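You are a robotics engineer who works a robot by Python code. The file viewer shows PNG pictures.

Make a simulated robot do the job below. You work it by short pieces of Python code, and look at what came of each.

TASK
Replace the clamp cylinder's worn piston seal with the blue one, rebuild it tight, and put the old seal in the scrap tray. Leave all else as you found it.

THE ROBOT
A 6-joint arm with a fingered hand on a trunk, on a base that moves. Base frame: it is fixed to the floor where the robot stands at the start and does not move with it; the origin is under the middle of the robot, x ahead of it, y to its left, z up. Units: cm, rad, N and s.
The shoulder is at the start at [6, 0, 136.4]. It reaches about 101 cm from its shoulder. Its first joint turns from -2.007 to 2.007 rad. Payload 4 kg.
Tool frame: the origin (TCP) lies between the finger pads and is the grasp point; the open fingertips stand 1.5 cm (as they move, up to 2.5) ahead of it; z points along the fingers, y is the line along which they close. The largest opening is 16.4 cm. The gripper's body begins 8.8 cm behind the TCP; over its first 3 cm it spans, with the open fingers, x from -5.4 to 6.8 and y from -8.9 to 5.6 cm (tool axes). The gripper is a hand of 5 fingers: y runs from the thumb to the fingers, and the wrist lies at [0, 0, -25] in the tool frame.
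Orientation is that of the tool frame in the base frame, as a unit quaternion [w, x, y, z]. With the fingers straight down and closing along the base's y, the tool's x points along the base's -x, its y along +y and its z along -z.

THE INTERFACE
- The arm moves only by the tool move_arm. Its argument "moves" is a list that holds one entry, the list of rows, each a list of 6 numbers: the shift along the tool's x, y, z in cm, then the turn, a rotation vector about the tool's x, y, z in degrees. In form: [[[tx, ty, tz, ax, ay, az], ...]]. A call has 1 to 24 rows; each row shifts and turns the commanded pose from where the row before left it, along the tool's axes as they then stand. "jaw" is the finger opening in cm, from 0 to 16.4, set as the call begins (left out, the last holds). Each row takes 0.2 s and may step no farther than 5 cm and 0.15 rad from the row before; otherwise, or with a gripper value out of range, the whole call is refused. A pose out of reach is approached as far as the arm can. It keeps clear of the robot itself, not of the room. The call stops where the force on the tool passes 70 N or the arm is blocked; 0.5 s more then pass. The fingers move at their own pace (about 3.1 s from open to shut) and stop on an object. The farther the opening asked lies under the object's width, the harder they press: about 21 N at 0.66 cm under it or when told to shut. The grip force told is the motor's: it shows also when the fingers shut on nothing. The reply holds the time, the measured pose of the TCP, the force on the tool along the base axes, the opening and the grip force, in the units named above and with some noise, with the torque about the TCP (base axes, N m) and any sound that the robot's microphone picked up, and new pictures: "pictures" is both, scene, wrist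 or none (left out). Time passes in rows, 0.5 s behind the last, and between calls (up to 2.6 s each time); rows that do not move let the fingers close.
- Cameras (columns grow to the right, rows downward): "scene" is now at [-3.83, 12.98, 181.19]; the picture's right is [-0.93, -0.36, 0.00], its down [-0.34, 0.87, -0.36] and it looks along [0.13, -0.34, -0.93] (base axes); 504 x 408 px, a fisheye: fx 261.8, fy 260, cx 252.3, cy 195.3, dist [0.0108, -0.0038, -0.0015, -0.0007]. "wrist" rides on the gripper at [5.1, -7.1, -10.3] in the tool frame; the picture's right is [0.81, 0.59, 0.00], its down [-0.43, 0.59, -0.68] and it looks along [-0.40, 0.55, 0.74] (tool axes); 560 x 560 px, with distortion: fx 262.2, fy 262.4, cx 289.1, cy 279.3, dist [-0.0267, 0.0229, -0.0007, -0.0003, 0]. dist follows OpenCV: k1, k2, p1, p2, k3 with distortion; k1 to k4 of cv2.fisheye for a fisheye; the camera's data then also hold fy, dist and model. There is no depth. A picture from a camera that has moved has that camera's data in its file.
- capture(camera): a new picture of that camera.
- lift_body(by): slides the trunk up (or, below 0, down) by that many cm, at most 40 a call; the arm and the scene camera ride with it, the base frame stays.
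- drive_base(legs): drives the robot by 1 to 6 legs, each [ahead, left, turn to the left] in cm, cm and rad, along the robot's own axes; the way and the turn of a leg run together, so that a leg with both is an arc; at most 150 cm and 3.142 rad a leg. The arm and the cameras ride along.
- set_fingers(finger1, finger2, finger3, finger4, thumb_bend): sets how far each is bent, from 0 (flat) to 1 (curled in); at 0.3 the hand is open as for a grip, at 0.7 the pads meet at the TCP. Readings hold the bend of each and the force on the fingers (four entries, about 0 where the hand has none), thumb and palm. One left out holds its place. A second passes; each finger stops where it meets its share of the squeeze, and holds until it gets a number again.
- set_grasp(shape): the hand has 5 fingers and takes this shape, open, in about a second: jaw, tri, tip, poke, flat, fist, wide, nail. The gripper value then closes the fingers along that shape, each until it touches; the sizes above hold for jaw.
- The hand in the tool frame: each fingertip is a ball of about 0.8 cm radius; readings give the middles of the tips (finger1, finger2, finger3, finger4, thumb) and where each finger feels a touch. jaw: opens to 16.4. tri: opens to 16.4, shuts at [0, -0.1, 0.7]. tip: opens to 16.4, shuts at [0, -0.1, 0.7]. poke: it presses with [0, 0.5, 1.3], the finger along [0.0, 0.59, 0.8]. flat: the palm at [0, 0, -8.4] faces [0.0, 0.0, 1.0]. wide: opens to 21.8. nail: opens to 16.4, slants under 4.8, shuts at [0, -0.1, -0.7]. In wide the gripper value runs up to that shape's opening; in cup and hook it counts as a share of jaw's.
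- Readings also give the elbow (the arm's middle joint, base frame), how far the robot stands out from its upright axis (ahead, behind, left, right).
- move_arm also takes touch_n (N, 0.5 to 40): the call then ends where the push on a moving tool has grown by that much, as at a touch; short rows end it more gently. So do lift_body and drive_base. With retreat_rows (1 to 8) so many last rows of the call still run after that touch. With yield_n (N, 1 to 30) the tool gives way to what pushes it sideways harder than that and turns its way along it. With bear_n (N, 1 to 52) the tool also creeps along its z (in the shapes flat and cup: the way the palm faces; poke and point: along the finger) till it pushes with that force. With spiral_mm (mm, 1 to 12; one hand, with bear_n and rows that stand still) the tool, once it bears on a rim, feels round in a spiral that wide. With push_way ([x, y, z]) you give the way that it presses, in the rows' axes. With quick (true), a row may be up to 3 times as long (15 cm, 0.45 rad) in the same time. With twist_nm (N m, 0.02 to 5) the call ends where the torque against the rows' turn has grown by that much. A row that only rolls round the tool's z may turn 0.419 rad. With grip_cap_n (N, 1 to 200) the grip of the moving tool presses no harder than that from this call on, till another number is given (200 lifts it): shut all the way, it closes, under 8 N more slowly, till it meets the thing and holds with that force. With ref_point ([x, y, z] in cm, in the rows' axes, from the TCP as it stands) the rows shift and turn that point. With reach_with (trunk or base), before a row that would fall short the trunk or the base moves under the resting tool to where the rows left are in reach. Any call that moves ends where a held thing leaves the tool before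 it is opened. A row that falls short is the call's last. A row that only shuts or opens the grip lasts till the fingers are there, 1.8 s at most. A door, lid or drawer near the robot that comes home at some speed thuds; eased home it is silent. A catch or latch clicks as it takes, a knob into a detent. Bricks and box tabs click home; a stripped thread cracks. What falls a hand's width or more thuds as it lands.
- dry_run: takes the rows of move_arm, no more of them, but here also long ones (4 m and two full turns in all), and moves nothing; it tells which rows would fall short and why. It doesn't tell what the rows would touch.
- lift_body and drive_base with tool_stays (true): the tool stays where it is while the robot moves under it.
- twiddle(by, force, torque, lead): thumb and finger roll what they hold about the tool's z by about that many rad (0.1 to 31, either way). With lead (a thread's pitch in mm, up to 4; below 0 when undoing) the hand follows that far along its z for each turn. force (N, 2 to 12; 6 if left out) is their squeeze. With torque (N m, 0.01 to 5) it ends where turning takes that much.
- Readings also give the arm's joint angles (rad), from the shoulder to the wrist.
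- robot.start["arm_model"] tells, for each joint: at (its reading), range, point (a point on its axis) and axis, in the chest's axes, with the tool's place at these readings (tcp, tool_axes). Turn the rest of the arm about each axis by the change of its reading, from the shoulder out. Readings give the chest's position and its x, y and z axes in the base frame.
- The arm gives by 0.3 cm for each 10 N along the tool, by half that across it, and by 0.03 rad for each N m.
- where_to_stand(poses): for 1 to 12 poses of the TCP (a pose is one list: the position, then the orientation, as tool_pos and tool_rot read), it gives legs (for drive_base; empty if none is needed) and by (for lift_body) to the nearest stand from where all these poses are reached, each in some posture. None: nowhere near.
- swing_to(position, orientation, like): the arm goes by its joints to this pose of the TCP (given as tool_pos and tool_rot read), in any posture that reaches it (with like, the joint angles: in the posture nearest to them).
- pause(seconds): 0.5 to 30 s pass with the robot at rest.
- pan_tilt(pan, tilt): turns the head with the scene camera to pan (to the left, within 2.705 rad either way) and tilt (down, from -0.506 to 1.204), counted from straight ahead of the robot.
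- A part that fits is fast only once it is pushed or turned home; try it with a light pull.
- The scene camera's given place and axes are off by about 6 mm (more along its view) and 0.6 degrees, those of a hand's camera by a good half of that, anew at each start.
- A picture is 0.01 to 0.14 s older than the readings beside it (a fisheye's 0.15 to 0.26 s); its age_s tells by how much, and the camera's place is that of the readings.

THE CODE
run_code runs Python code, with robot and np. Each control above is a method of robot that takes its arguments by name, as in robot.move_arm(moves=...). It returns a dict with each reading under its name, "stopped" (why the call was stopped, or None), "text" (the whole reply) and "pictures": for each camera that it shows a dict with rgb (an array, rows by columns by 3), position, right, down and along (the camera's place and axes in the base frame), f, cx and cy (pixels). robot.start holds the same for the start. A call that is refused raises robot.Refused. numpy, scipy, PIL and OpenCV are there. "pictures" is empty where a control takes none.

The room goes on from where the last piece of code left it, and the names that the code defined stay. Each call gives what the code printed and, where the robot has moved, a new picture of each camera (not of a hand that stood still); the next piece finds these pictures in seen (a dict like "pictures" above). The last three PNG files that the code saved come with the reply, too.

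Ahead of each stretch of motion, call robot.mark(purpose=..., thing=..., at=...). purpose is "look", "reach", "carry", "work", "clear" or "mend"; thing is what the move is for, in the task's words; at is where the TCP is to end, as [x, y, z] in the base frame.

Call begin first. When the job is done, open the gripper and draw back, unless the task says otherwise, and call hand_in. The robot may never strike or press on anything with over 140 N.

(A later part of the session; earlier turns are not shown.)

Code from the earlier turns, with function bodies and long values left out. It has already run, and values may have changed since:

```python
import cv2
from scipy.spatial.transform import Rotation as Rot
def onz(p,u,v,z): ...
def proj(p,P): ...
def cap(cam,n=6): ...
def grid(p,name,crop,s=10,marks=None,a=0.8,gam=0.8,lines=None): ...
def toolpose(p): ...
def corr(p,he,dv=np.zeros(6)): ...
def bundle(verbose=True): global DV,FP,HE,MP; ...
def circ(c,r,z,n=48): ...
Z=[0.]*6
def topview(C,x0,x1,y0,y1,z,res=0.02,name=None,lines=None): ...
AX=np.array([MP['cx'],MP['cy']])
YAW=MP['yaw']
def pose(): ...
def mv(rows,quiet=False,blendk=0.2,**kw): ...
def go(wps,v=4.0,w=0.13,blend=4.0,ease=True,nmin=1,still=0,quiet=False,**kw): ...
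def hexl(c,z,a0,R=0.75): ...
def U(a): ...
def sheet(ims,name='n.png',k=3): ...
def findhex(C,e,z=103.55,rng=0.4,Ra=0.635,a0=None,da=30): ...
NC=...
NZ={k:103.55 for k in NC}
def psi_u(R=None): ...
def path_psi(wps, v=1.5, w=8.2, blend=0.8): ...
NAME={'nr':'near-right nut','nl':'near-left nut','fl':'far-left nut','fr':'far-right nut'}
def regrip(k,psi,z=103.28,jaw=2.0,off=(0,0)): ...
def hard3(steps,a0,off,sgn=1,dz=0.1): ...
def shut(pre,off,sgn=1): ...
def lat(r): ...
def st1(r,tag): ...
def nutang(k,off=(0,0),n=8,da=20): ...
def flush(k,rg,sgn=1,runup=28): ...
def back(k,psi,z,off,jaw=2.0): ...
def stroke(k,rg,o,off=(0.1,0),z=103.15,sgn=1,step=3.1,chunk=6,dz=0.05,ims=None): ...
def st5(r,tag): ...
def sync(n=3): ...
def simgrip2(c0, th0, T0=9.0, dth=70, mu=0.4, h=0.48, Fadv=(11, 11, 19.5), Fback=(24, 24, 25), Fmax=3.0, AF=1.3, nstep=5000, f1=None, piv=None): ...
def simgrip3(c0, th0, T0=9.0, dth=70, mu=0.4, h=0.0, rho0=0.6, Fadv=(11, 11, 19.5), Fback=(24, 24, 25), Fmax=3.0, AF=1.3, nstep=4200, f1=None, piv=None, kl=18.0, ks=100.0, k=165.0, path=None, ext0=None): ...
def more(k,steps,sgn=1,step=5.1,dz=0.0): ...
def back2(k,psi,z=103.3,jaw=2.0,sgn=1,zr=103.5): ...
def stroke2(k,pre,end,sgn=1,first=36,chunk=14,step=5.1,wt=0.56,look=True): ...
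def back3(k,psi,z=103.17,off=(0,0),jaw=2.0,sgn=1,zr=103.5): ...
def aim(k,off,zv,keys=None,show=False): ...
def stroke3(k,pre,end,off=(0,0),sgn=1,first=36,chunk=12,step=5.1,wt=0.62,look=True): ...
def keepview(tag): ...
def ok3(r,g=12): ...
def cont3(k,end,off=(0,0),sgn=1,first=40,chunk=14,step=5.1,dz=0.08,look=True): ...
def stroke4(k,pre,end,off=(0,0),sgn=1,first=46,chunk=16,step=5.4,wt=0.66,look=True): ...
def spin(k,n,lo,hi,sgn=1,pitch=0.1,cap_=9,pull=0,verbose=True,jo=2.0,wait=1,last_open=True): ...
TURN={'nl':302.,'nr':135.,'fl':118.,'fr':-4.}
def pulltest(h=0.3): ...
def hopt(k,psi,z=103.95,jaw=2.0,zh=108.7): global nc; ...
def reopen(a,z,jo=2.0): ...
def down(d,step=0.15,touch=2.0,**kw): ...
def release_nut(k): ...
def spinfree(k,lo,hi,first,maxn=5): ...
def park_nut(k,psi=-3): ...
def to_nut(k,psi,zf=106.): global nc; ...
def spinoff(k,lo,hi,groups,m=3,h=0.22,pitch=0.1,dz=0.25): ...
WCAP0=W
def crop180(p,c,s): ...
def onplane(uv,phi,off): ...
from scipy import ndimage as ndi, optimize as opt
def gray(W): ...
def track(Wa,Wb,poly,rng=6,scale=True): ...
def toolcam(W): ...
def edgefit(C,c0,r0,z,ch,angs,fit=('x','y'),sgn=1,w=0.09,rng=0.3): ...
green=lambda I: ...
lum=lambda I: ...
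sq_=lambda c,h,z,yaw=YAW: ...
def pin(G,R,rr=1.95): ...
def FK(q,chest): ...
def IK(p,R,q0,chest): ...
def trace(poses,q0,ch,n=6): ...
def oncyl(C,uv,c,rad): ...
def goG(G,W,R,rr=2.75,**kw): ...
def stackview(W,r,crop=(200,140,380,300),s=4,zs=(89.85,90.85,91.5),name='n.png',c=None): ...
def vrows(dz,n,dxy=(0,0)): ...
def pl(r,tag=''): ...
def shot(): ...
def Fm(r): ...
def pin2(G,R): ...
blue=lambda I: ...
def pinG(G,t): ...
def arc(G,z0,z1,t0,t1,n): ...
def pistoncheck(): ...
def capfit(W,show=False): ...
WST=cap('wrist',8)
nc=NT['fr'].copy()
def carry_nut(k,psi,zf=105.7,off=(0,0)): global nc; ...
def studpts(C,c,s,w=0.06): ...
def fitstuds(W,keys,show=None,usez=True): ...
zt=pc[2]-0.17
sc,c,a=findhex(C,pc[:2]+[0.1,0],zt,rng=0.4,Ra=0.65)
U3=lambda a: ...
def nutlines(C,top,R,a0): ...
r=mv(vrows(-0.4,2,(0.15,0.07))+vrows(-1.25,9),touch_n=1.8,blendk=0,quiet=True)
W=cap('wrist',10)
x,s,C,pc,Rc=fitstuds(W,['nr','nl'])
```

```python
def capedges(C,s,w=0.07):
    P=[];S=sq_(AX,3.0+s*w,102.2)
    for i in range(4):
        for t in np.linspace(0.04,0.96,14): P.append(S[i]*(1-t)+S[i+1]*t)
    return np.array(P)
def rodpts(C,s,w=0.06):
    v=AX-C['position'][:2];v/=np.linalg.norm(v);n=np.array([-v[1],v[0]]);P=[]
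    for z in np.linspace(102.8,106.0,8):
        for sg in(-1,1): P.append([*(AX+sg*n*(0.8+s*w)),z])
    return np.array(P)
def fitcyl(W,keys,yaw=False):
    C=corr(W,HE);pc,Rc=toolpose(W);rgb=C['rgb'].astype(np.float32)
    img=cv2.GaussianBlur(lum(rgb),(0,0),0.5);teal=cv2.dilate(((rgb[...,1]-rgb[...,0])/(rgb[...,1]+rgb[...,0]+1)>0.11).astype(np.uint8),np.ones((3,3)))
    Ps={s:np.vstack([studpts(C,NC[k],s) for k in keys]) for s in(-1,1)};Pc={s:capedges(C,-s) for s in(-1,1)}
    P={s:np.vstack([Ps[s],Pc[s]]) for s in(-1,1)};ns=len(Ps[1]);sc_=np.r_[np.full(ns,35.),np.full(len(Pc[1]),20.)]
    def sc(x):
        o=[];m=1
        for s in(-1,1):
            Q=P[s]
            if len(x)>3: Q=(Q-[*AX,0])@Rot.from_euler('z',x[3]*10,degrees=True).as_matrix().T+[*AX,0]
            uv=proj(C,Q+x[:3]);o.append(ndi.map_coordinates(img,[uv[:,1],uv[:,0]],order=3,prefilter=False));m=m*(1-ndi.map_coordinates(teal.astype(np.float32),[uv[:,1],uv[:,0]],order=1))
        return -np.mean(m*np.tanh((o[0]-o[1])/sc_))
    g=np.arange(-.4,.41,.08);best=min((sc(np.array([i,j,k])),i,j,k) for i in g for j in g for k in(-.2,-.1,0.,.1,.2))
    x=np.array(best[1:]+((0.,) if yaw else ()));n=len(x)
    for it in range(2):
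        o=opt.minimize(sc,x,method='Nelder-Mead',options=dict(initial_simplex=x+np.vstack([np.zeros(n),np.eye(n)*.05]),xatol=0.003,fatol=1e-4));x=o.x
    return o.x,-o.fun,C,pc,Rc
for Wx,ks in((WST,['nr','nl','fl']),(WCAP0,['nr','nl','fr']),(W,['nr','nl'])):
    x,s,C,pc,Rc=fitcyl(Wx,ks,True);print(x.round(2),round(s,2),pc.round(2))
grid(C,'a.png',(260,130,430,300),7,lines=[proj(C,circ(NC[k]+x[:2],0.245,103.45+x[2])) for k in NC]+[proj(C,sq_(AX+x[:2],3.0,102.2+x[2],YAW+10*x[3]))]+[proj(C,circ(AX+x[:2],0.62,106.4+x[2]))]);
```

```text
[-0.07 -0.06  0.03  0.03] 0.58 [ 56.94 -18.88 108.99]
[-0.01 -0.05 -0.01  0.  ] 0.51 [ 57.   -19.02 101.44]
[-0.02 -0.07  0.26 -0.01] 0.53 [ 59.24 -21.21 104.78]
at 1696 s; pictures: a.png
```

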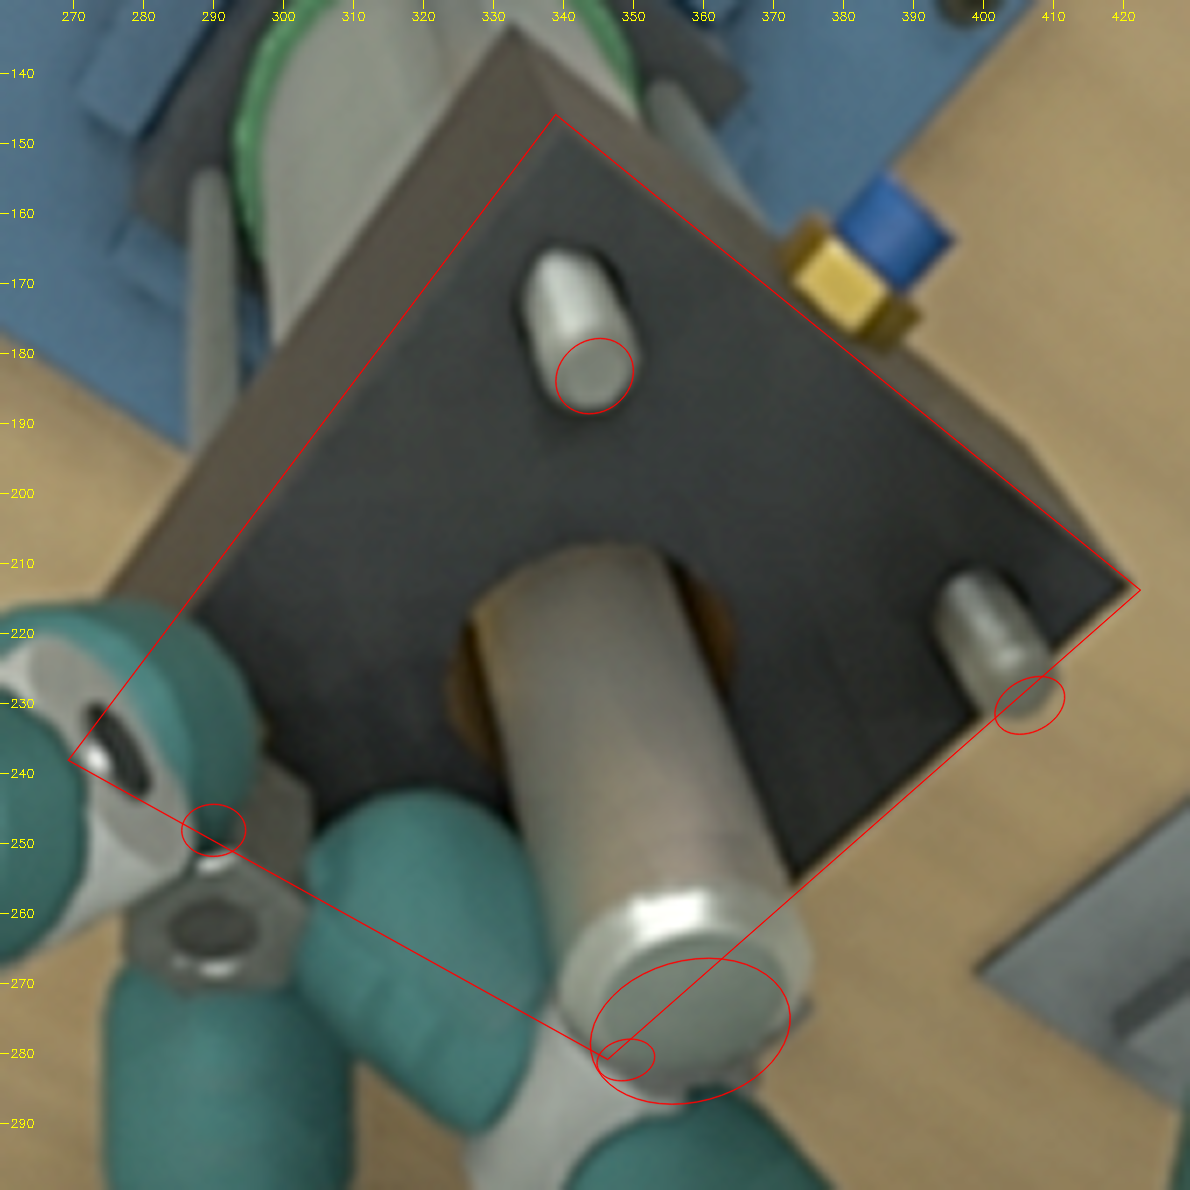

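```python
r=mv(vrows(-0.7,7),touch_n=3.0,blendk=0,quiet=True);st1(r,'down');print(r['touch'])
W=cap('wrist',10);x,s,C,pc,Rc=fitstuds(W,['nr','nl']);print(x.round(2),s,pc.round(2))
sheet([grid(C,None,(270,228,315,280),14,gam=0.6),grid(C,None,(270,228,315,280),14,gam=0.6,lines=nutlines(C,np.r_[NC['fr']+x[:2],pc[2]-0.2],np.eye(3),24))],'a.png',2)
```

```text
down t1698 ps-16 z104.25 M-0.04 Ft[1.4, -0.9, 1.6] w0.83 gf8.9 ff[3.5, 7.0, 9.3] lag[-4, -1] r[1.16, 1.21, 1.2] 
[None, [0.2, 0.5, 0.71], [-0.49, 0.48, 0.66], None, [-0.2, -0.69, 0.77]]
[-0.09 -0.13  0.22] 0.6620596074761746 [ 59.11 -21.32 104.16]
at 1698 s; pictures: scene, wrist, a.png
```

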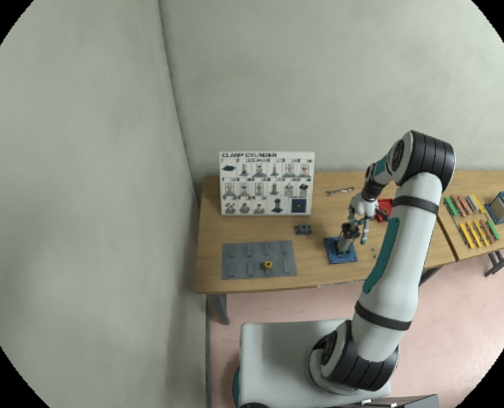

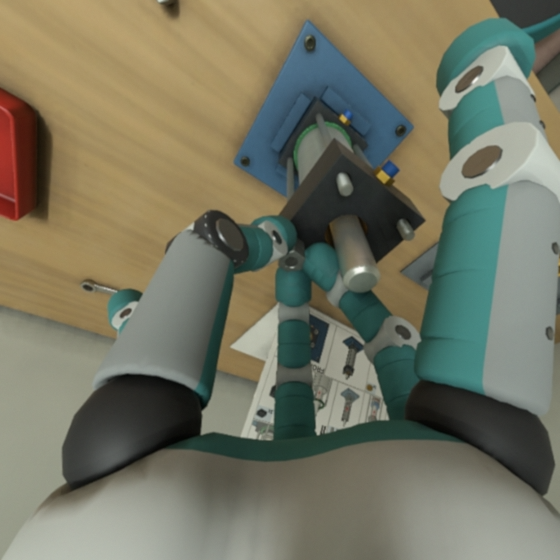

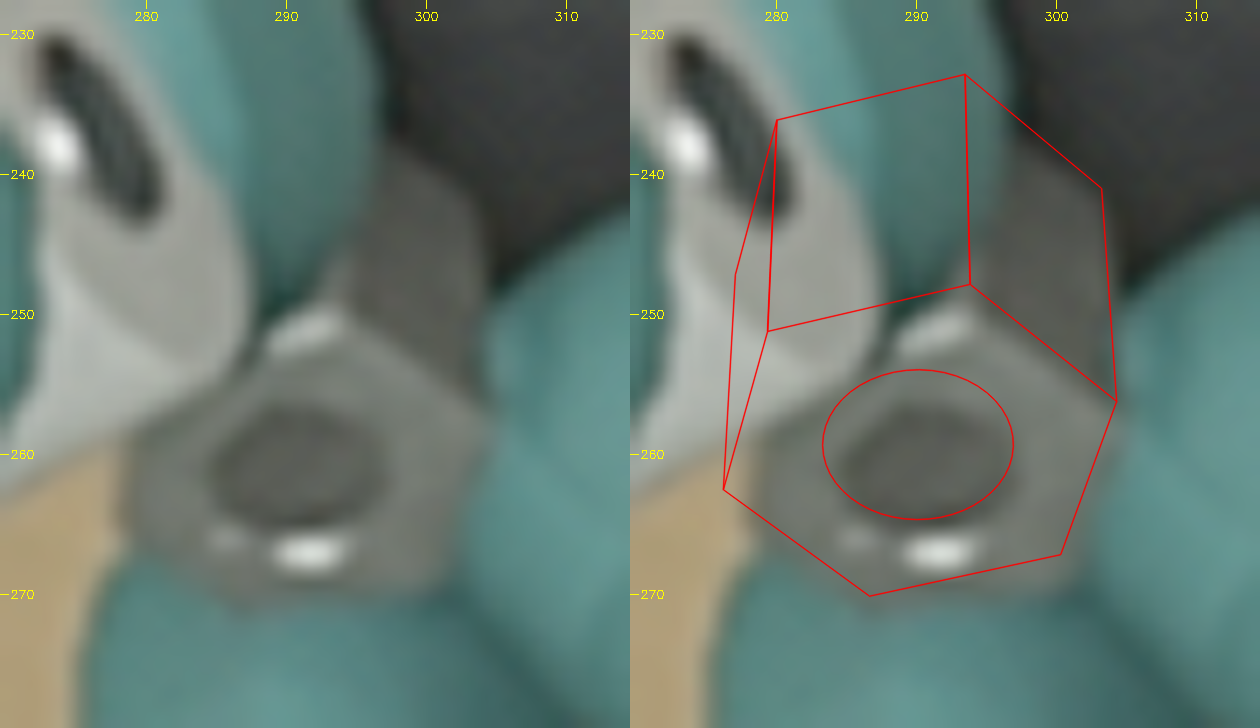

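```python
r=mv(vrows(-0.24,3,(-0.04,-0.04)),touch_n=2.5,blendk=0,quiet=True);st1(r,'seat')
NZ['fr']=103.95;TURN['fr']=0
r,ok=spin('fr',1,-94,-16,sgn=-1,last_open=False,wait=0)
W=cap('wrist',8);C=corr(W,HE);ims=[grid(C,None,(270,228,315,280),9,gam=0.6)]
if ok:
    reopen(-16,104.2)
    W=cap('wrist',8);C=corr(W,HE);pc,Rc=toolpose(W);print(pc.round(2))
    ims.append(grid(C,None,(270,228,315,280),9,gam=0.6,lines=nutlines(C,np.r_[NC['fr'],103.93],np.eye(3),24-66)))
sheet(ims,'a.png',2)
```

```text
seat t1699 ps-16 z104.21 M-0.04 Ft[1.3, 0.2, -1.0] w0.82 gf9.2 ff[3.8, 7.9, 9.8] lag[-4, -1] r[1.16, 1.21, 1.2] stopped in row 3: the force on the tool changed by as much as was asked; the commanded pose now lies on the row's line, as far along as the tool got
  s0 t1701 ps-94 z104.22 M0.01 Ft[1.4, 2.6, 0.3] w0.81 gf9.2 ff[3.9, 8.3, 8.7] lag[-4, -5] r[1.16, 1.31, 1.2] 
[ 59.3  -21.31 104.14]
at 1702 s; pictures: scene, wrist, a.png
```

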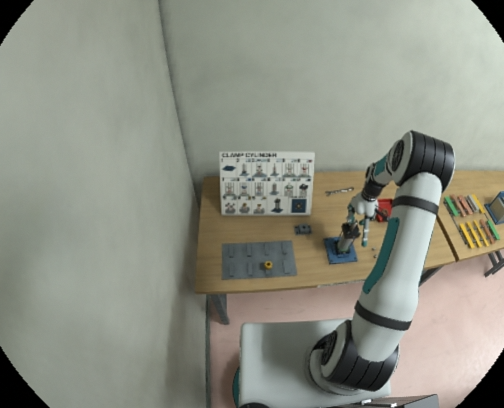

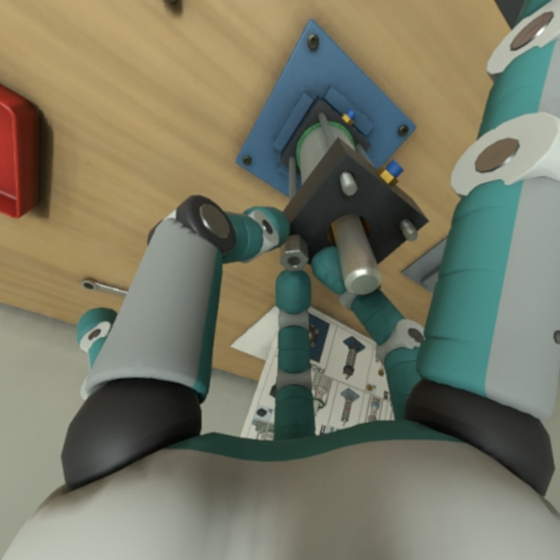

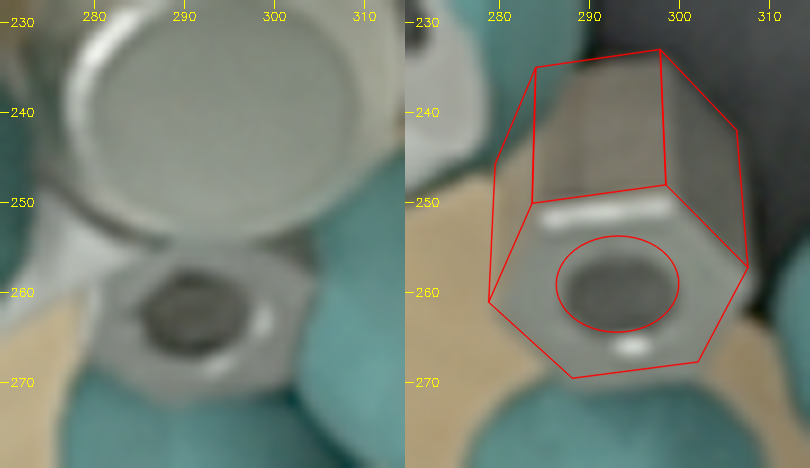

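```python
TURN['fr']=66
r,ok=spin('fr',3,-94,-16,sgn=-1,last_open=False);TURN['fr']+=3*68
if ok: r,F=pulltest(0.22)
```

```text
s0 t1704 ps-94 z103.99 M-0.02 Ft[-0.6, -0.7, -0.1] w1.05 gf6.3 ff[4.2, 6.3, 7.8] lag[0, -4] r[1.18, 1.34, 1.28] 
  s1 t1708 ps-94 z103.96 M0.02 Ft[-0.5, 0.7, -0.2] w0.85 gf6.3 ff[5.4, 4.9, 8.9] lag[-1, -5] r[1.22, 1.15, 1.24] 
  s2 t1712 ps-94 z103.89 M0.01 Ft[-1.9, -0.2, -1.3] w0.99 gf9.5 ff[6.2, 4.5, 8.6] lag[-3, 4] r[1.18, 1.22, 1.29] 
  pull t1713 ps-94 z104.16 M0.02 Ft[-1.1, -0.3, 3.3] w0.99 gf9.2 ff[5.7, 3.7, 8.0] lag[-3, 4] r[1.18, 1.22, 1.29] 
   mean F [-0.42 -0.99 -2.76] [None, [0.51, 0.54, 0.71], [-0.31, 0.45, 0.67], None, [0.19, -0.86, 0.66]]
at 1713 s; pictures: scene, wrist
```

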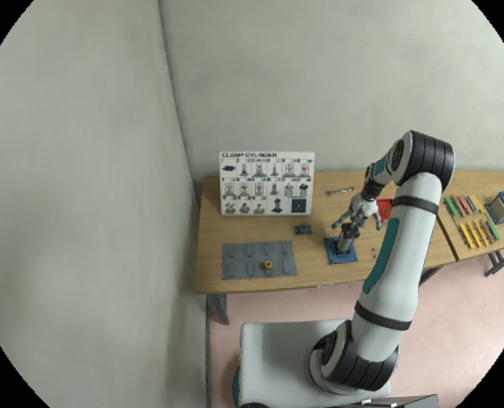

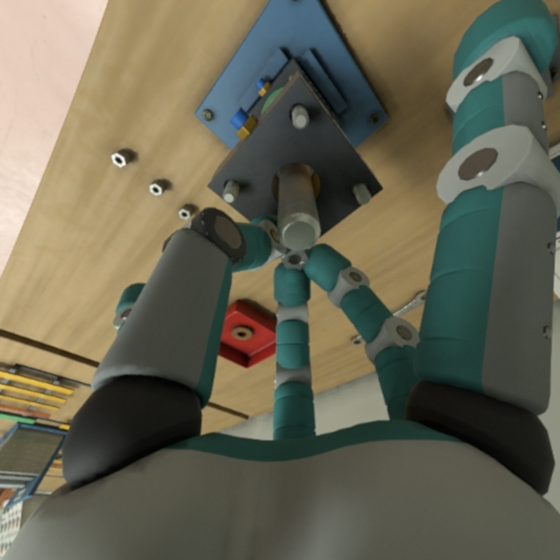

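```python
def rundown(k,lo,hi,n,dz=0.33,thr=0.075,opened=False):
    for i in range(n):
        NZ[k]=max(103.95-TURN[k]/3600,103.55)
        if not(opened and i==0): reopen(hi,NZ[k]+dz)
        r,ok=spin(k,1,lo,hi,sgn=-1,last_open=False,verbose=False);TURN[k]+=68*(hi-lo)/78
        st1(r,'%s %.0f'%(k,TURN[k]))
        if not ok or r['moment'][2]>thr: return r,False
    return r,True
r,ok=rundown('fr',-94,-16,12)
```

```text
fr 338 t1717 ps-94 z104.11 M0.03 Ft[-1.7, -2.3, -0.8] w0.82 gf8.6 ff[6.5, 4.2, 9.8] lag[-1, 0] r[1.35, 1.22, 1.2] 
  fr 406 t1722 ps-94 z104.08 M0.01 Ft[1.0, -1.1, 2.5] w1.16 gf8.7 ff[4.3, 4.0, 6.8] lag[-4, 2] r[1.26, 1.42, 1.18] 
  fr 474 t1727 ps-94 z104.05 M0.01 Ft[0.4, 0.7, -0.8] w1.04 gf6.3 ff[4.6, 6.8, 7.7] lag[-4, -1] r[1.14, 1.21, 1.29] 
  fr 542 t1731 ps-94 z104.14 M0.03 Ft[1.8, 0.8, -0.1] w0.93 gf6.2 ff[5.2, 5.9, 8.0] lag[-2, -4] r[1.08, 1.22, 1.3] 
  fr 610 t1736 ps-94 z104.06 M0.01 Ft[-0.2, 0.4, 0.4] w0.99 gf6.2 ff[3.4, 5.6, 5.6] lag[-3, 0] r[1.21, 1.22, 1.33] 
  fr 678 t1740 ps-94 z103.98 M-0.01 Ft[0.4, 1.0, -0.4] w0.98 gf5.7 ff[5.0, 6.7, 7.6] lag[-4, -3] r[1.19, 1.25, 1.27] 
  fr 746 t1744 ps-94 z103.93 M0.01 Ft[-2.0, -0.3, -0.3] w0.78 gf9.2 ff[5.7, 4.9, 9.3] lag[-3, 1] r[1.24, 1.17, 1.21] 
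  fr 814 t1749 ps-94 z103.99 M0.00 Ft[-1.6, 0.0, -0.4] w0.84 gf7.0 ff[6.1, 4.7, 9.2] lag[3, 2] r[1.36, 1.18, 1.23] 
  fr 882 t1754 ps-94 z104.02 M-0.01 Ft[1.3, 0.2, -0.4] w1.09 gf8.9 ff[4.6, 5.1, 7.7] lag[-3, -3] r[1.27, 1.26, 1.18] 
  fr 950 t1759 ps-94 z103.97 M0.02 Ft[1.1, 0.4, 0.3] w1.13 gf6.2 ff[3.3, 4.5, 4.7] lag[1, 2] r[1.2, 1.42, 1.22] 
  fr 1018 t1764 ps-94 z103.98 M0.03 Ft[0.5, 2.4, 0.5] w1.01 gf9.3 ff[4.2, 7.7, 6.4] lag[-4, -5] r[1.11, 1.2, 1.39] 
  fr 1086 t1769 ps-94 z103.99 M0.04 Ft[-2.7, -0.3, -0.2] w0.89 gf9.0 ff[2.8, 3.7, 6.4] lag[2, 4] r[1.24, 1.27, 1.25]
at 1769 s; pictures: scene, wrist
```

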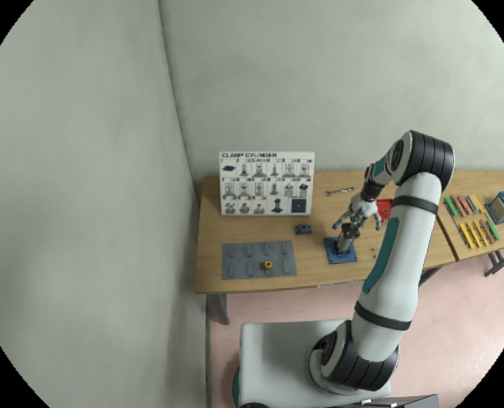

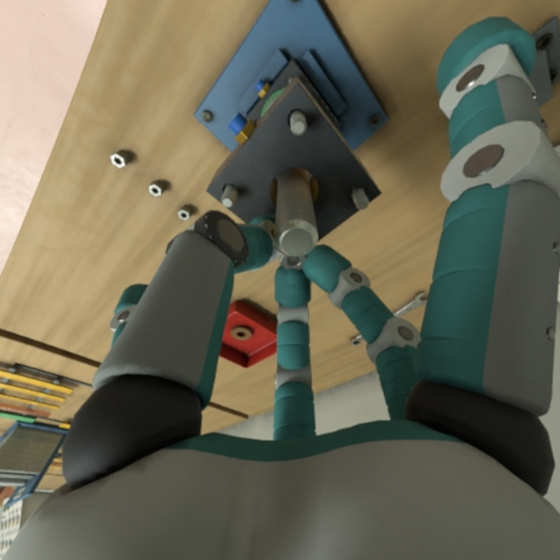

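```python
reopen(-16,103.95)
def nutlook(k,keys,tag='',zs=None):
    W=cap('wrist',8);x,s,C,pc,Rc=fitstuds(W,keys)
    x2=x.copy()
    sc,c,a=findhex(C,NC[k],NZ[k],rng=0.4,Ra=0.65)
    print(tag,'tcp',pc.round(2),'studs',x.round(2),'hex',(c-NC[k]).round(2),a,round(sc))
    return grid(C,None,(270,225,320,280),9,gam=0.6,lines=nutlines(C,np.r_[c,NZ[k]],np.eye(3),a)),a,W
im,a,W=nutlook('fr',['nr','nl']);sheet([im,grid(corr(W,HE),None,(270,225,320,280),9,gam=0.6)],'a.png',2)
```

```text
tcp [ 59.18 -21.36 104.  ] studs [-0.08 -0.08  0.24] hex [-0.04  0.02] 0 23
at 1772 s; pictures: scene, wrist, a.png
```

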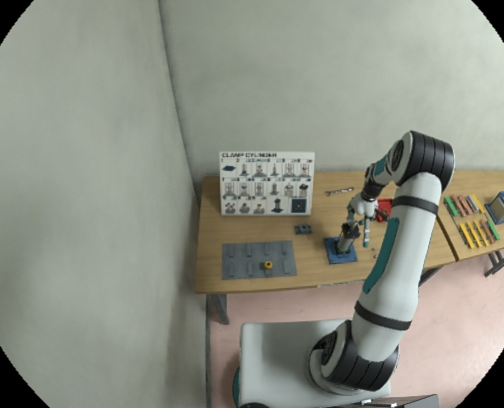

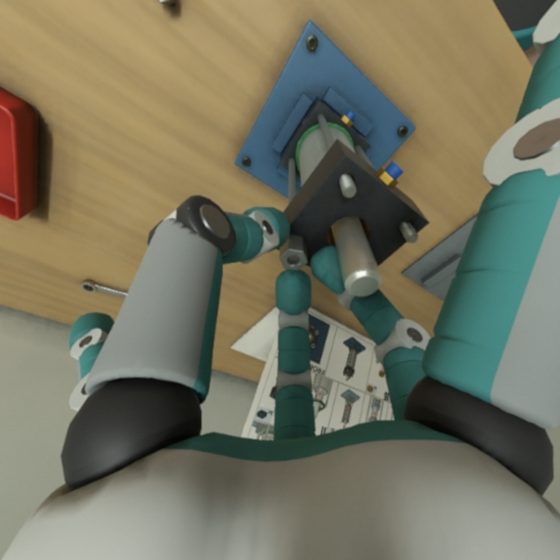

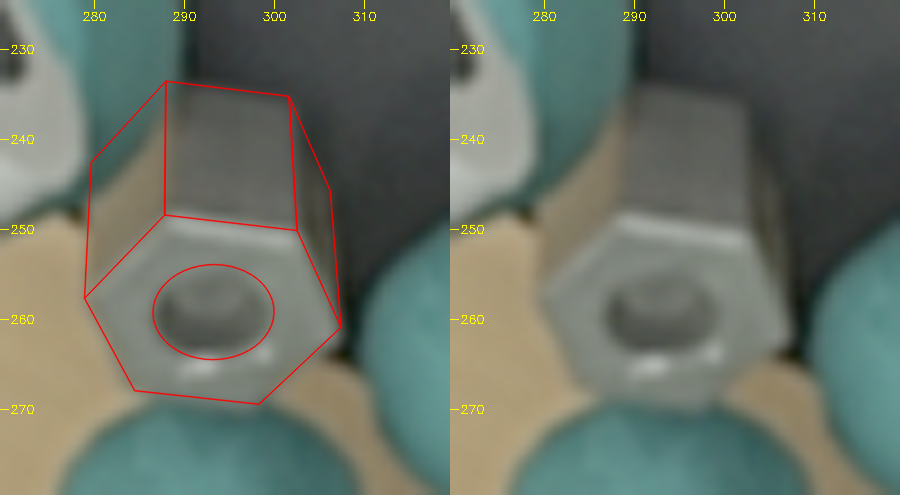

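```python
def finish_run(k,lo,hi,n,keys,a_prev=None,thr=0.07,opened=True):
    ims=[]
    for i in range(n):
        r,ok=spin(k,1,lo,hi,sgn=-1,last_open=False,verbose=False);TURN[k]+=68*(hi-lo)/78
        st1(r,'%s %.0f'%(k,TURN[k]));NZ[k]=max(103.95-TURN[k]/3600,103.55)
        stop=(not ok) or r['moment'][2]>thr
        if stop: return r,False,ims
        reopen(hi,NZ[k]+0.35)
        im,a,W=nutlook(k,keys);ims.append(im)
        if a_prev is not None: print('    gain mod 60:',(a_prev-a)%60)
        a_prev=a
    return r,True,ims
r,ok,ims=finish_run('fr',-94,-16,6,['nr','nl'],a)
if ims: sheet(ims,'a.png',3)
```

```text
fr 1154 t1774 ps-94 z103.85 M0.03 Ft[-0.3, -3.0, -0.1] w0.99 gf9.5 ff[5.6, 3.4, 9.4] lag[-2, -1] r[1.41, 1.22, 1.17] 
 tcp [ 59.18 -21.48 104.08] studs [-0.12 -0.24  0.24] hex [-0.06 -0.14] 46 23
    gain mod 60: 14
  fr 1222 t1778 ps-94 z104.07 M0.01 Ft[-1.1, 0.4, -0.2] w1.06 gf8.7 ff[5.8, 4.4, 7.3] lag[-1, 3] r[1.3, 1.27, 1.18] 
 tcp [ 59.35 -21.27 103.91] studs [ 0.08 -0.07  0.16] hex [ 0.1  -0.02] 36 25
    gain mod 60: 10
  fr 1290 t1783 ps-94 z103.94 M0.05 Ft[-1.2, 1.3, -0.1] w0.92 gf9.0 ff[6.8, 5.3, 9.0] lag[-5, -7] r[1.33, 1.12, 1.24] 
 tcp [ 59.2  -21.36 103.81] studs [-0.07 -0.15  0.19] hex [-0.08 -0.1 ] 44 24
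    gain mod 60: 52
  fr 1358 t1787 ps-94 z103.92 M0.09 Ft[2.4, 0.4, -1.0] w1.0 gf9.8 ff[4.5, 6.7, 7.3] lag[-9, -15] r[1.14, 1.28, 1.18]
at 1787 s; pictures: scene, wrist, a.png
```

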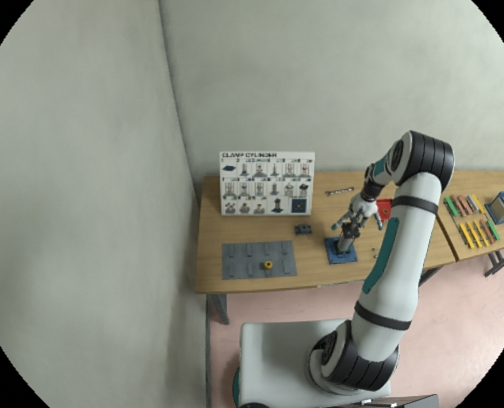

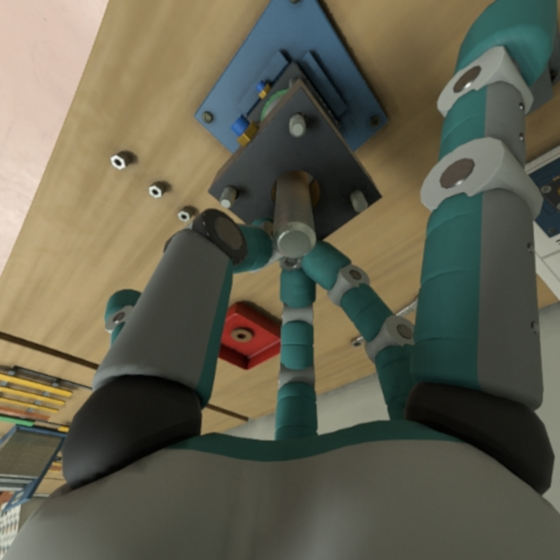

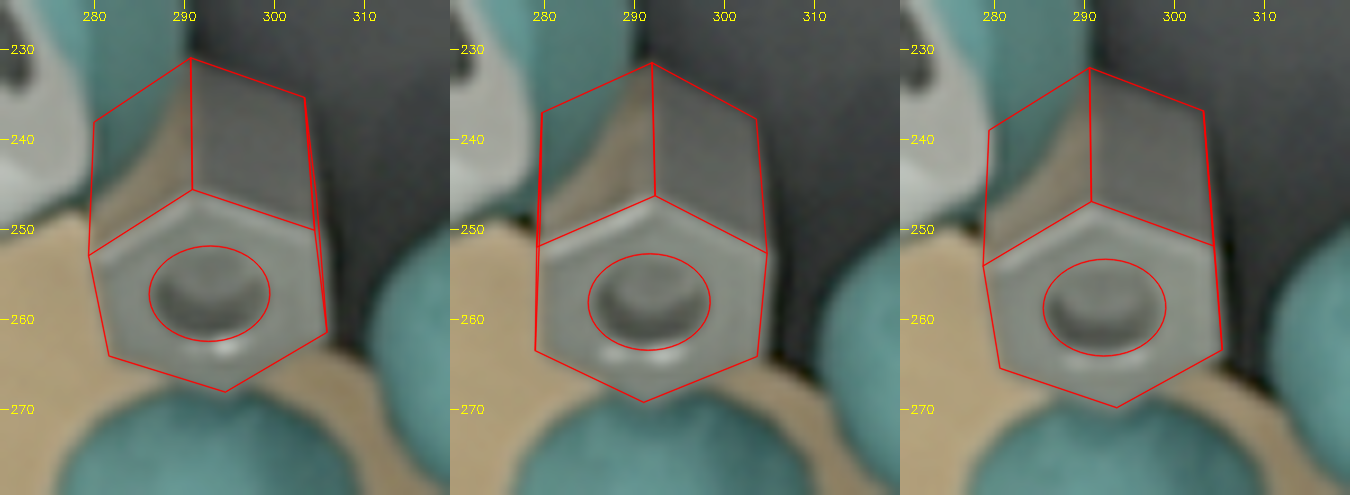

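```python
def leave_to_table(k0,k,q,pm,zf=89.3):
    p,R=pose();p0=psi_u()
    robot.mark(purpose='clear',thing=NAME[k0],at=[float(p[0]),float(p[1]),108.7])
    r=mv([[0,0,0,0,0,-3],[0,0,0,0,0,-5]],jaw=2.1,quiet=True,blendk=0)
    robot.mark(purpose='reach',thing=NAME[k],at=[float(q[0]),float(q[1]),86.65])
    d=-3-pm
    r=go(path_psi([(*NC[k0],109.0,pm),((p[0]+q[0])/2,-30.5,109.5,pm+0.55*d),(*q,101,-3),(*q,zf,-3)]),v=3.0,w=0.14,blend=1.5,quiet=True,still=1);st1(r,'over '+k);return r
def seenut(k,q):
    W=cap('wrist',8);C=corr(W,HE);pc,Rc=toolpose(W)
    sc,c,a=findhex(C,np.array(q),86.45,rng=0.5,Ra=0.65);print(k,round(sc,1),c.round(2),a,'tcp',pc.round(2))
    topview(C,c[0]-1.6,c[0]+1.6,c[1]-1.6,c[1]+1.6,86.45,res=3.2/500,lines=[hexl(c,86.45,a,0.75)],name='a.png')
    return c,a,pc
r=leave_to_table('fr','nl',(48.55,-35.25),-62,zf=88.6)
c,a,pc=seenut('nl',(48.55,-35.25))
```

```text
over nl t1792 ps-3 z88.72 M-0.01 Ft[-0.3, -0.7, 0.0] w2.22 gf0.0 ff[0.1, 0.1, 0.1] lag[-3, 0] r[1.78, 1.88, 1.92] 
nl 14.4 [ 48.47 -35.57] 6 tcp [ 48.73 -35.33  88.55]
at 1792 s; pictures: scene, wrist, a.png
```

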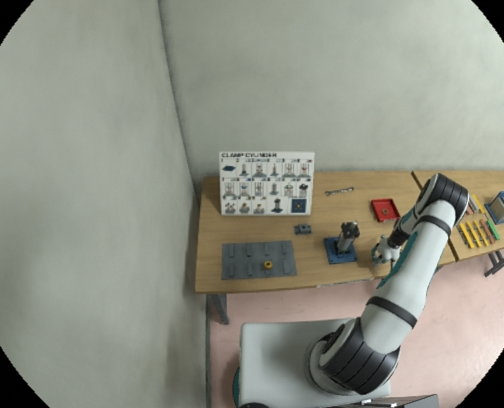

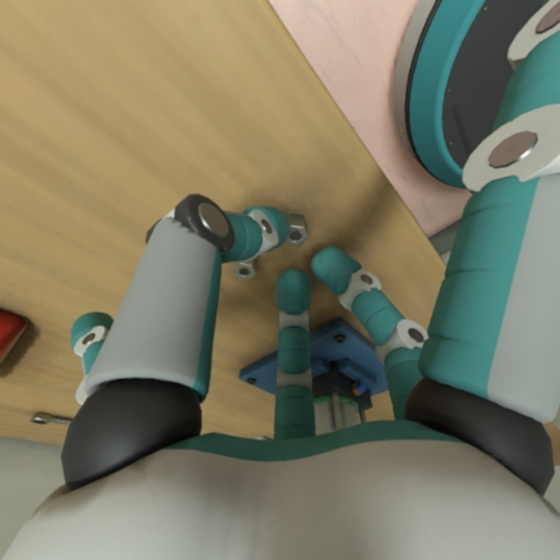

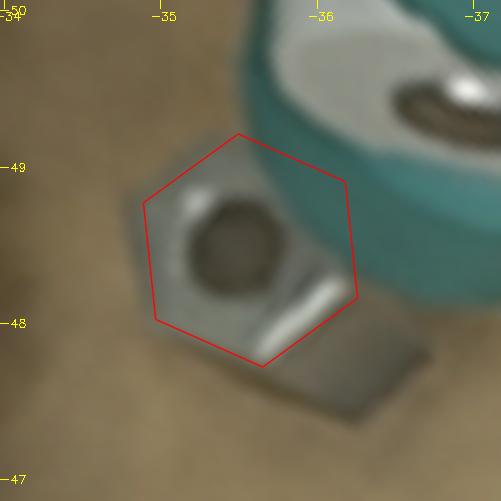

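```python
def pick_nut(c,pc,z=86.65):
    global nc
    d=np.array(c)-pc[:2];p,R=pose();nc=np.array(c)
    r=go([(np.array([p[0]+d[0]*0.9,p[1]+d[1]*0.9,87.8]),R),(np.array([p[0]+d[0]*0.9,p[1]+d[1]*0.9,z]),R)],v=1.2,blend=0.5,quiet=True)
    r=mv([Z]*6,jaw=0.0,grip_cap_n=9,quiet=True,blendk=0);st1(r,'grip');print(r['touch'])
    return r,cap('wrist',6)
r,Wg=pick_nut((48.48,-35.48),pc)
if r['grip_width']>0.6 and min(r['finger forces'][i] for i in(1,2,4))>1.5:
    r=carry_nut('nl',12,off=(0.0,0.0));print(r['touch'])
W=cap('wrist',10);x,s,C,pc,Rc=fitstuds(W,['nr']);print(x.round(2),s,pc.round(2))
sheet([grid(Wg,None,(270,228,315,280),14,gam=0.6),grid(C,None,(270,228,315,280),14,gam=0.6)],'a.png',2)
grid(C,'b.png',(170,150,350,320),7,lines=[proj(C,circ(NC[k]+x[:2],0.245,103.45+x[2])) for k in NC]+[proj(C,sq_(AX+x[:2],3.0,102.2+x[2]))]);
```

```text
grip t1795 ps-3 z86.67 M0.01 Ft[-0.1, 0.6, 0.5] w1.11 gf9.1 ff[4.7, 5.0, 7.4] lag[-1, 0] r[1.34, 1.19, 1.18] 
[None, [0.61, 0.66, 0.63], [-0.2, 0.58, 0.56], None, [0.13, -0.75, 0.61]]
  over nl t1800 ps12 z105.53 M-0.01 Ft[0.1, 0.4, 0.7] w1.1 gf8.8 ff[5.1, 4.6, 7.8] lag[-3, -2] r[1.22, 1.11, 1.18] 
[None, [0.59, 0.54, 0.61], [-0.16, 0.62, 0.65], None, [0.2, -0.67, 0.56]]
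[-0.13  0.09 -0.04] 0.9493025677377405 [ 54.48 -17.31 105.42]
at 1799 s; pictures: scene, wrist, a.png, b.png
```

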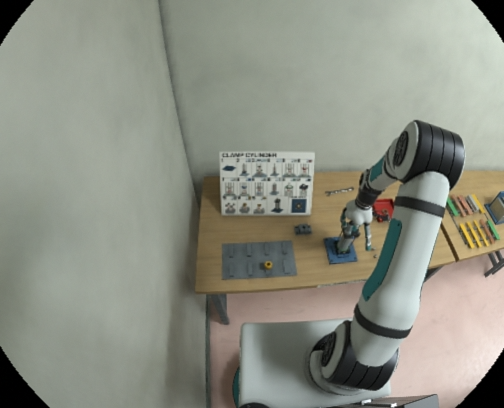

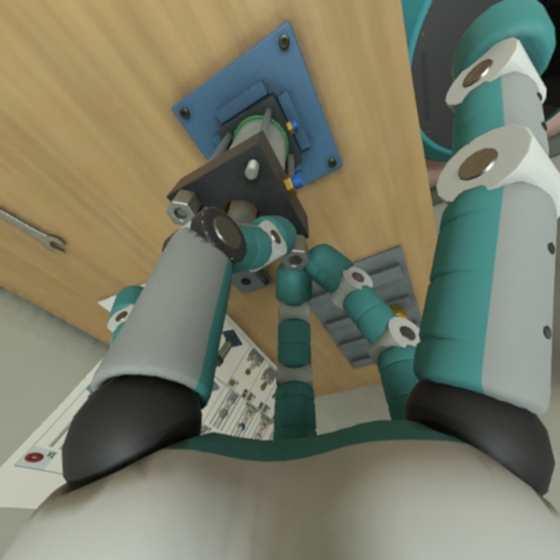

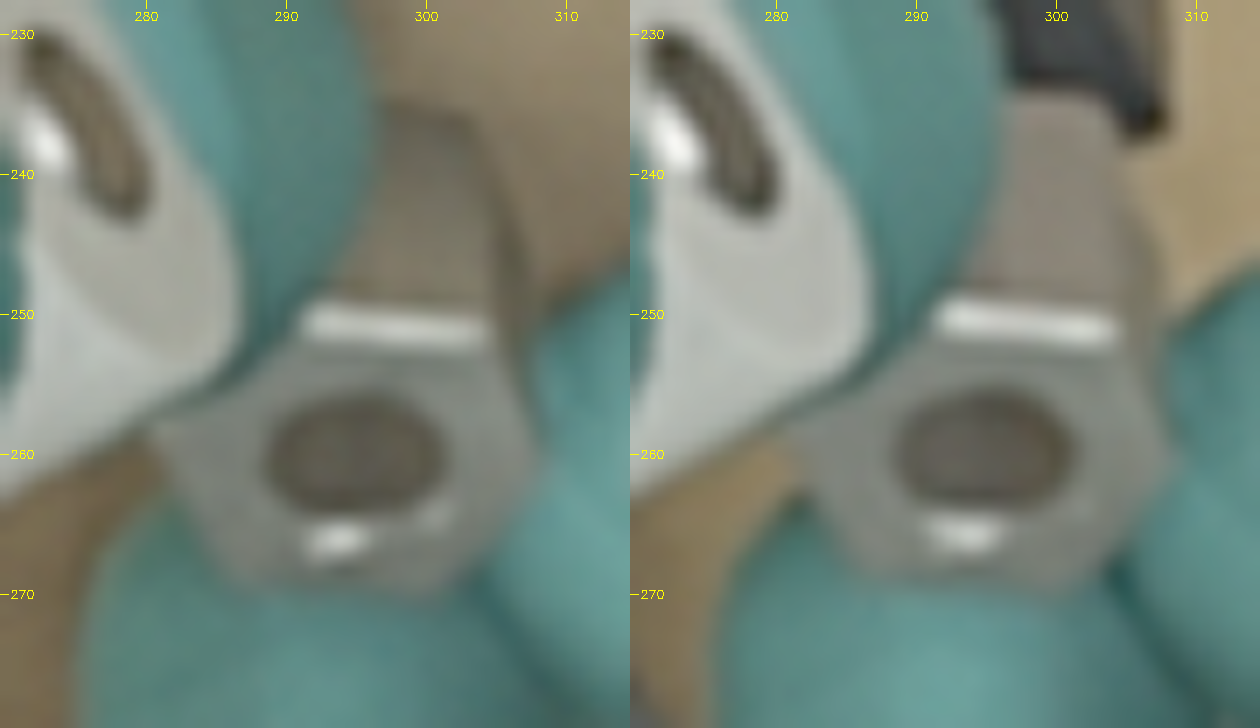

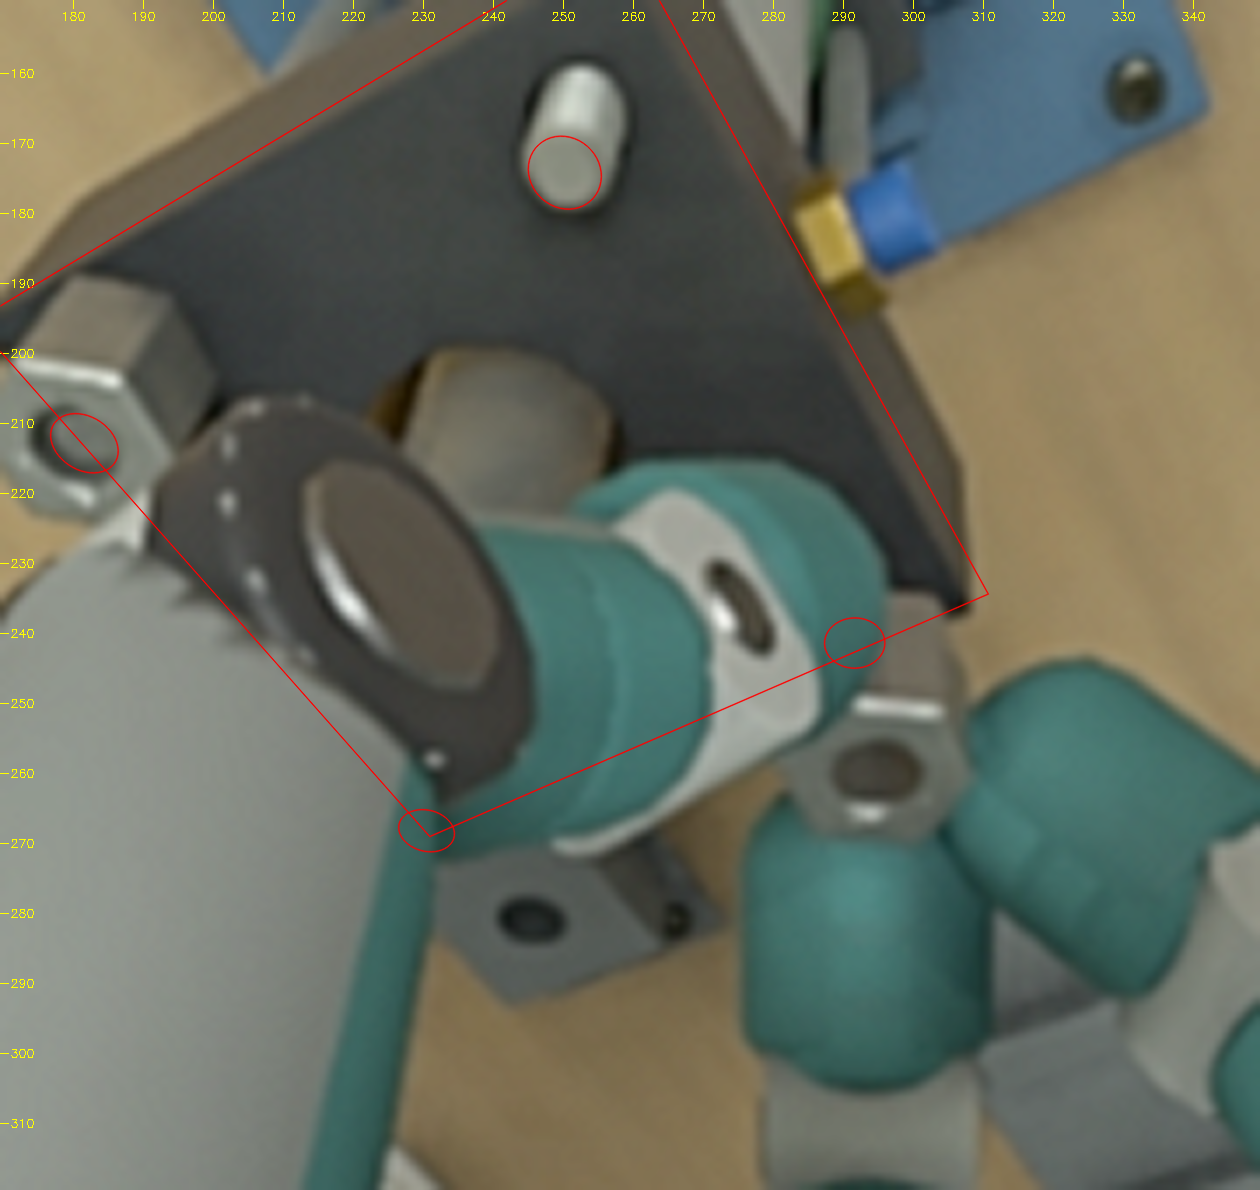

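```python
def nutoff(C,pc,uv,k,x,tilt_cam=0.0,tilt_right=0.0,dz=0.2):
    top=onz(C,*uv,pc[2]-dz);u=C['position'][:2]-top[:2];u/=np.linalg.norm(u);rt=np.array(C['right'][:2]);rt=rt/np.linalg.norm(rt)
    bot=top[:2]+tilt_cam*u+tilt_right*rt;d=NC[k]+x[:2]-bot
    print('top rel',(top[:2]-pc[:2]).round(2),'bottom',bot.round(2),'shift',d.round(2));return d
d=nutoff(C,pc,(294.8,259.8),'nl',x,0.07)
d=d+np.array([0.03,0.02])
r=mv(vrows(-0.25,2,d)+vrows(-1.15,9),touch_n=2.5,blendk=0,quiet=True);st1(r,'down');print(r['touch'])
W=cap('wrist',10);x,s,C,pc,Rc=fitstuds(W,['nr']);print(x.round(2),s,pc.round(2))
sheet([grid(C,None,(270,228,315,280),14,gam=0.6),grid(C,None,(270,228,315,280),14,gam=0.6,lines=nutlines(C,np.r_[NC['nl']+x[:2],pc[2]-0.2],np.eye(3),24))],'a.png',2)
```

```text
top rel [-0.07 -0.02] bottom [ 54.38 -17.39] shift [0.21 0.1 ]
  down t1803 ps12 z104.16 M0.00 Ft[-0.9, 0.3, 1.9] w1.03 gf8.6 ff[3.4, 3.3, 5.8] lag[-2, 5] r[1.13, 0.81, 0.95] stopped in row 11: the force on the tool changed by as much as was asked; the commanded pose now lies on the row's line, as far along as the tool got
[None, [0.55, 0.45, 0.49], [-0.32, 0.42, 0.49], None, [0.15, -0.67, 0.45]]
[ 0.    0.01 -0.05] 0.9554984108223042 [ 54.9  -17.19 104.03]
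at 1803 s; pictures: scene, wrist, a.png
```

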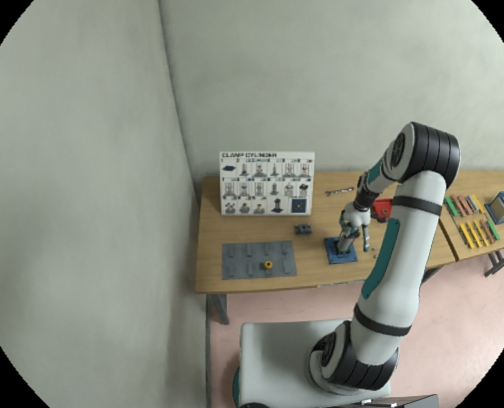

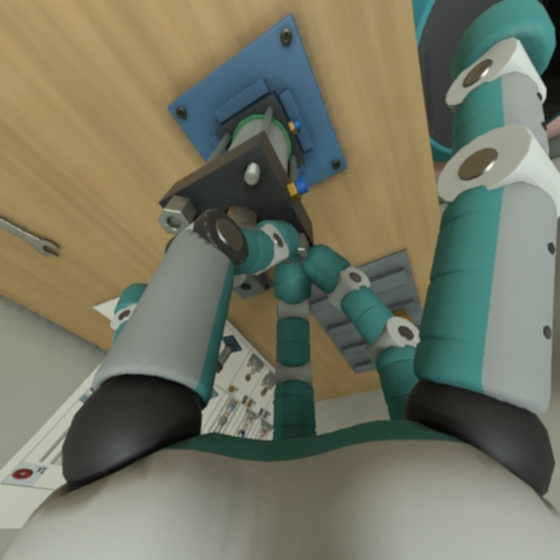

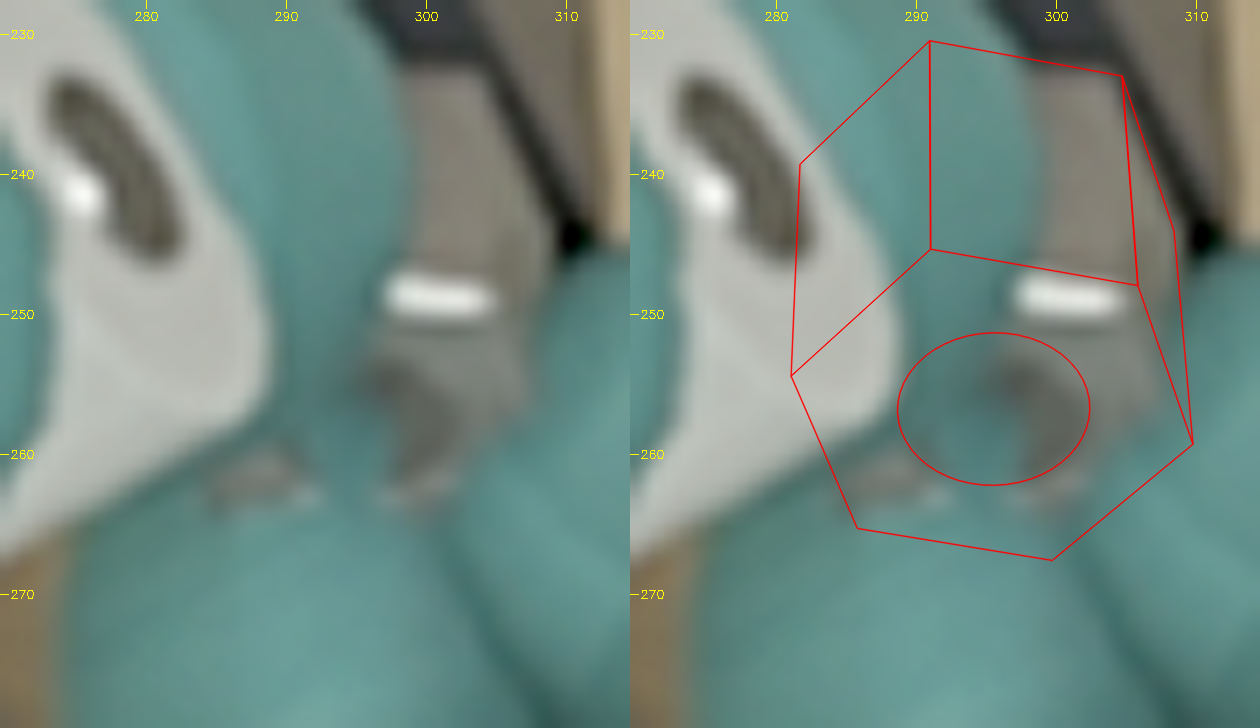

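```python
k='nl';lo,hi=-66,12;NZ[k]=103.95;TURN[k]=0;nc=NC[k].copy()
r,ok=spin(k,1,lo,hi,sgn=-1,last_open=False,wait=0);TURN[k]+=66
if ok:
    r,ok=rundown(k,lo,hi,3)
    if ok: r,F=pulltest(0.22)
```

```text
s0 t1804 ps-66 z104.15 M0.02 Ft[-2.0, -0.2, 0.4] w0.95 gf9.1 ff[3.8, 3.9, 6.6] lag[-2, -4] r[1.13, 0.87, 0.95] 
  nl 134 t1807 ps-66 z104.15 M-0.02 Ft[-0.5, -2.6, 0.0] w1.0 gf7.4 ff[5.0, 3.5, 8.3] lag[1, 1] r[1.36, 1.17, 1.25] 
  nl 202 t1812 ps-66 z104.08 M0.07 Ft[-0.8, -0.8, -0.3] w1.16 gf9.3 ff[4.9, 4.2, 7.7] lag[-5, 1] r[1.42, 1.27, 1.21] 
  nl 270 t1816 ps-66 z104.17 M0.03 Ft[-0.3, -1.4, -0.5] w1.12 gf9.1 ff[4.6, 4.4, 8.1] lag[-3, -2] r[1.28, 1.32, 1.31] 
  pull t1817 ps-66 z104.27 M0.01 Ft[-0.2, 0.5, 4.3] w1.11 gf9.1 ff[4.0, 4.3, 6.5] lag[1, -2] r[1.33, 1.32, 1.31] 
   mean F [-0.41  0.07 -4.34] [None, [0.22, 0.57, 0.72], [-0.48, 0.61, 0.53], None, [-0.14, -0.69, 0.56]]
at 1817 s; pictures: scene, wrist
```

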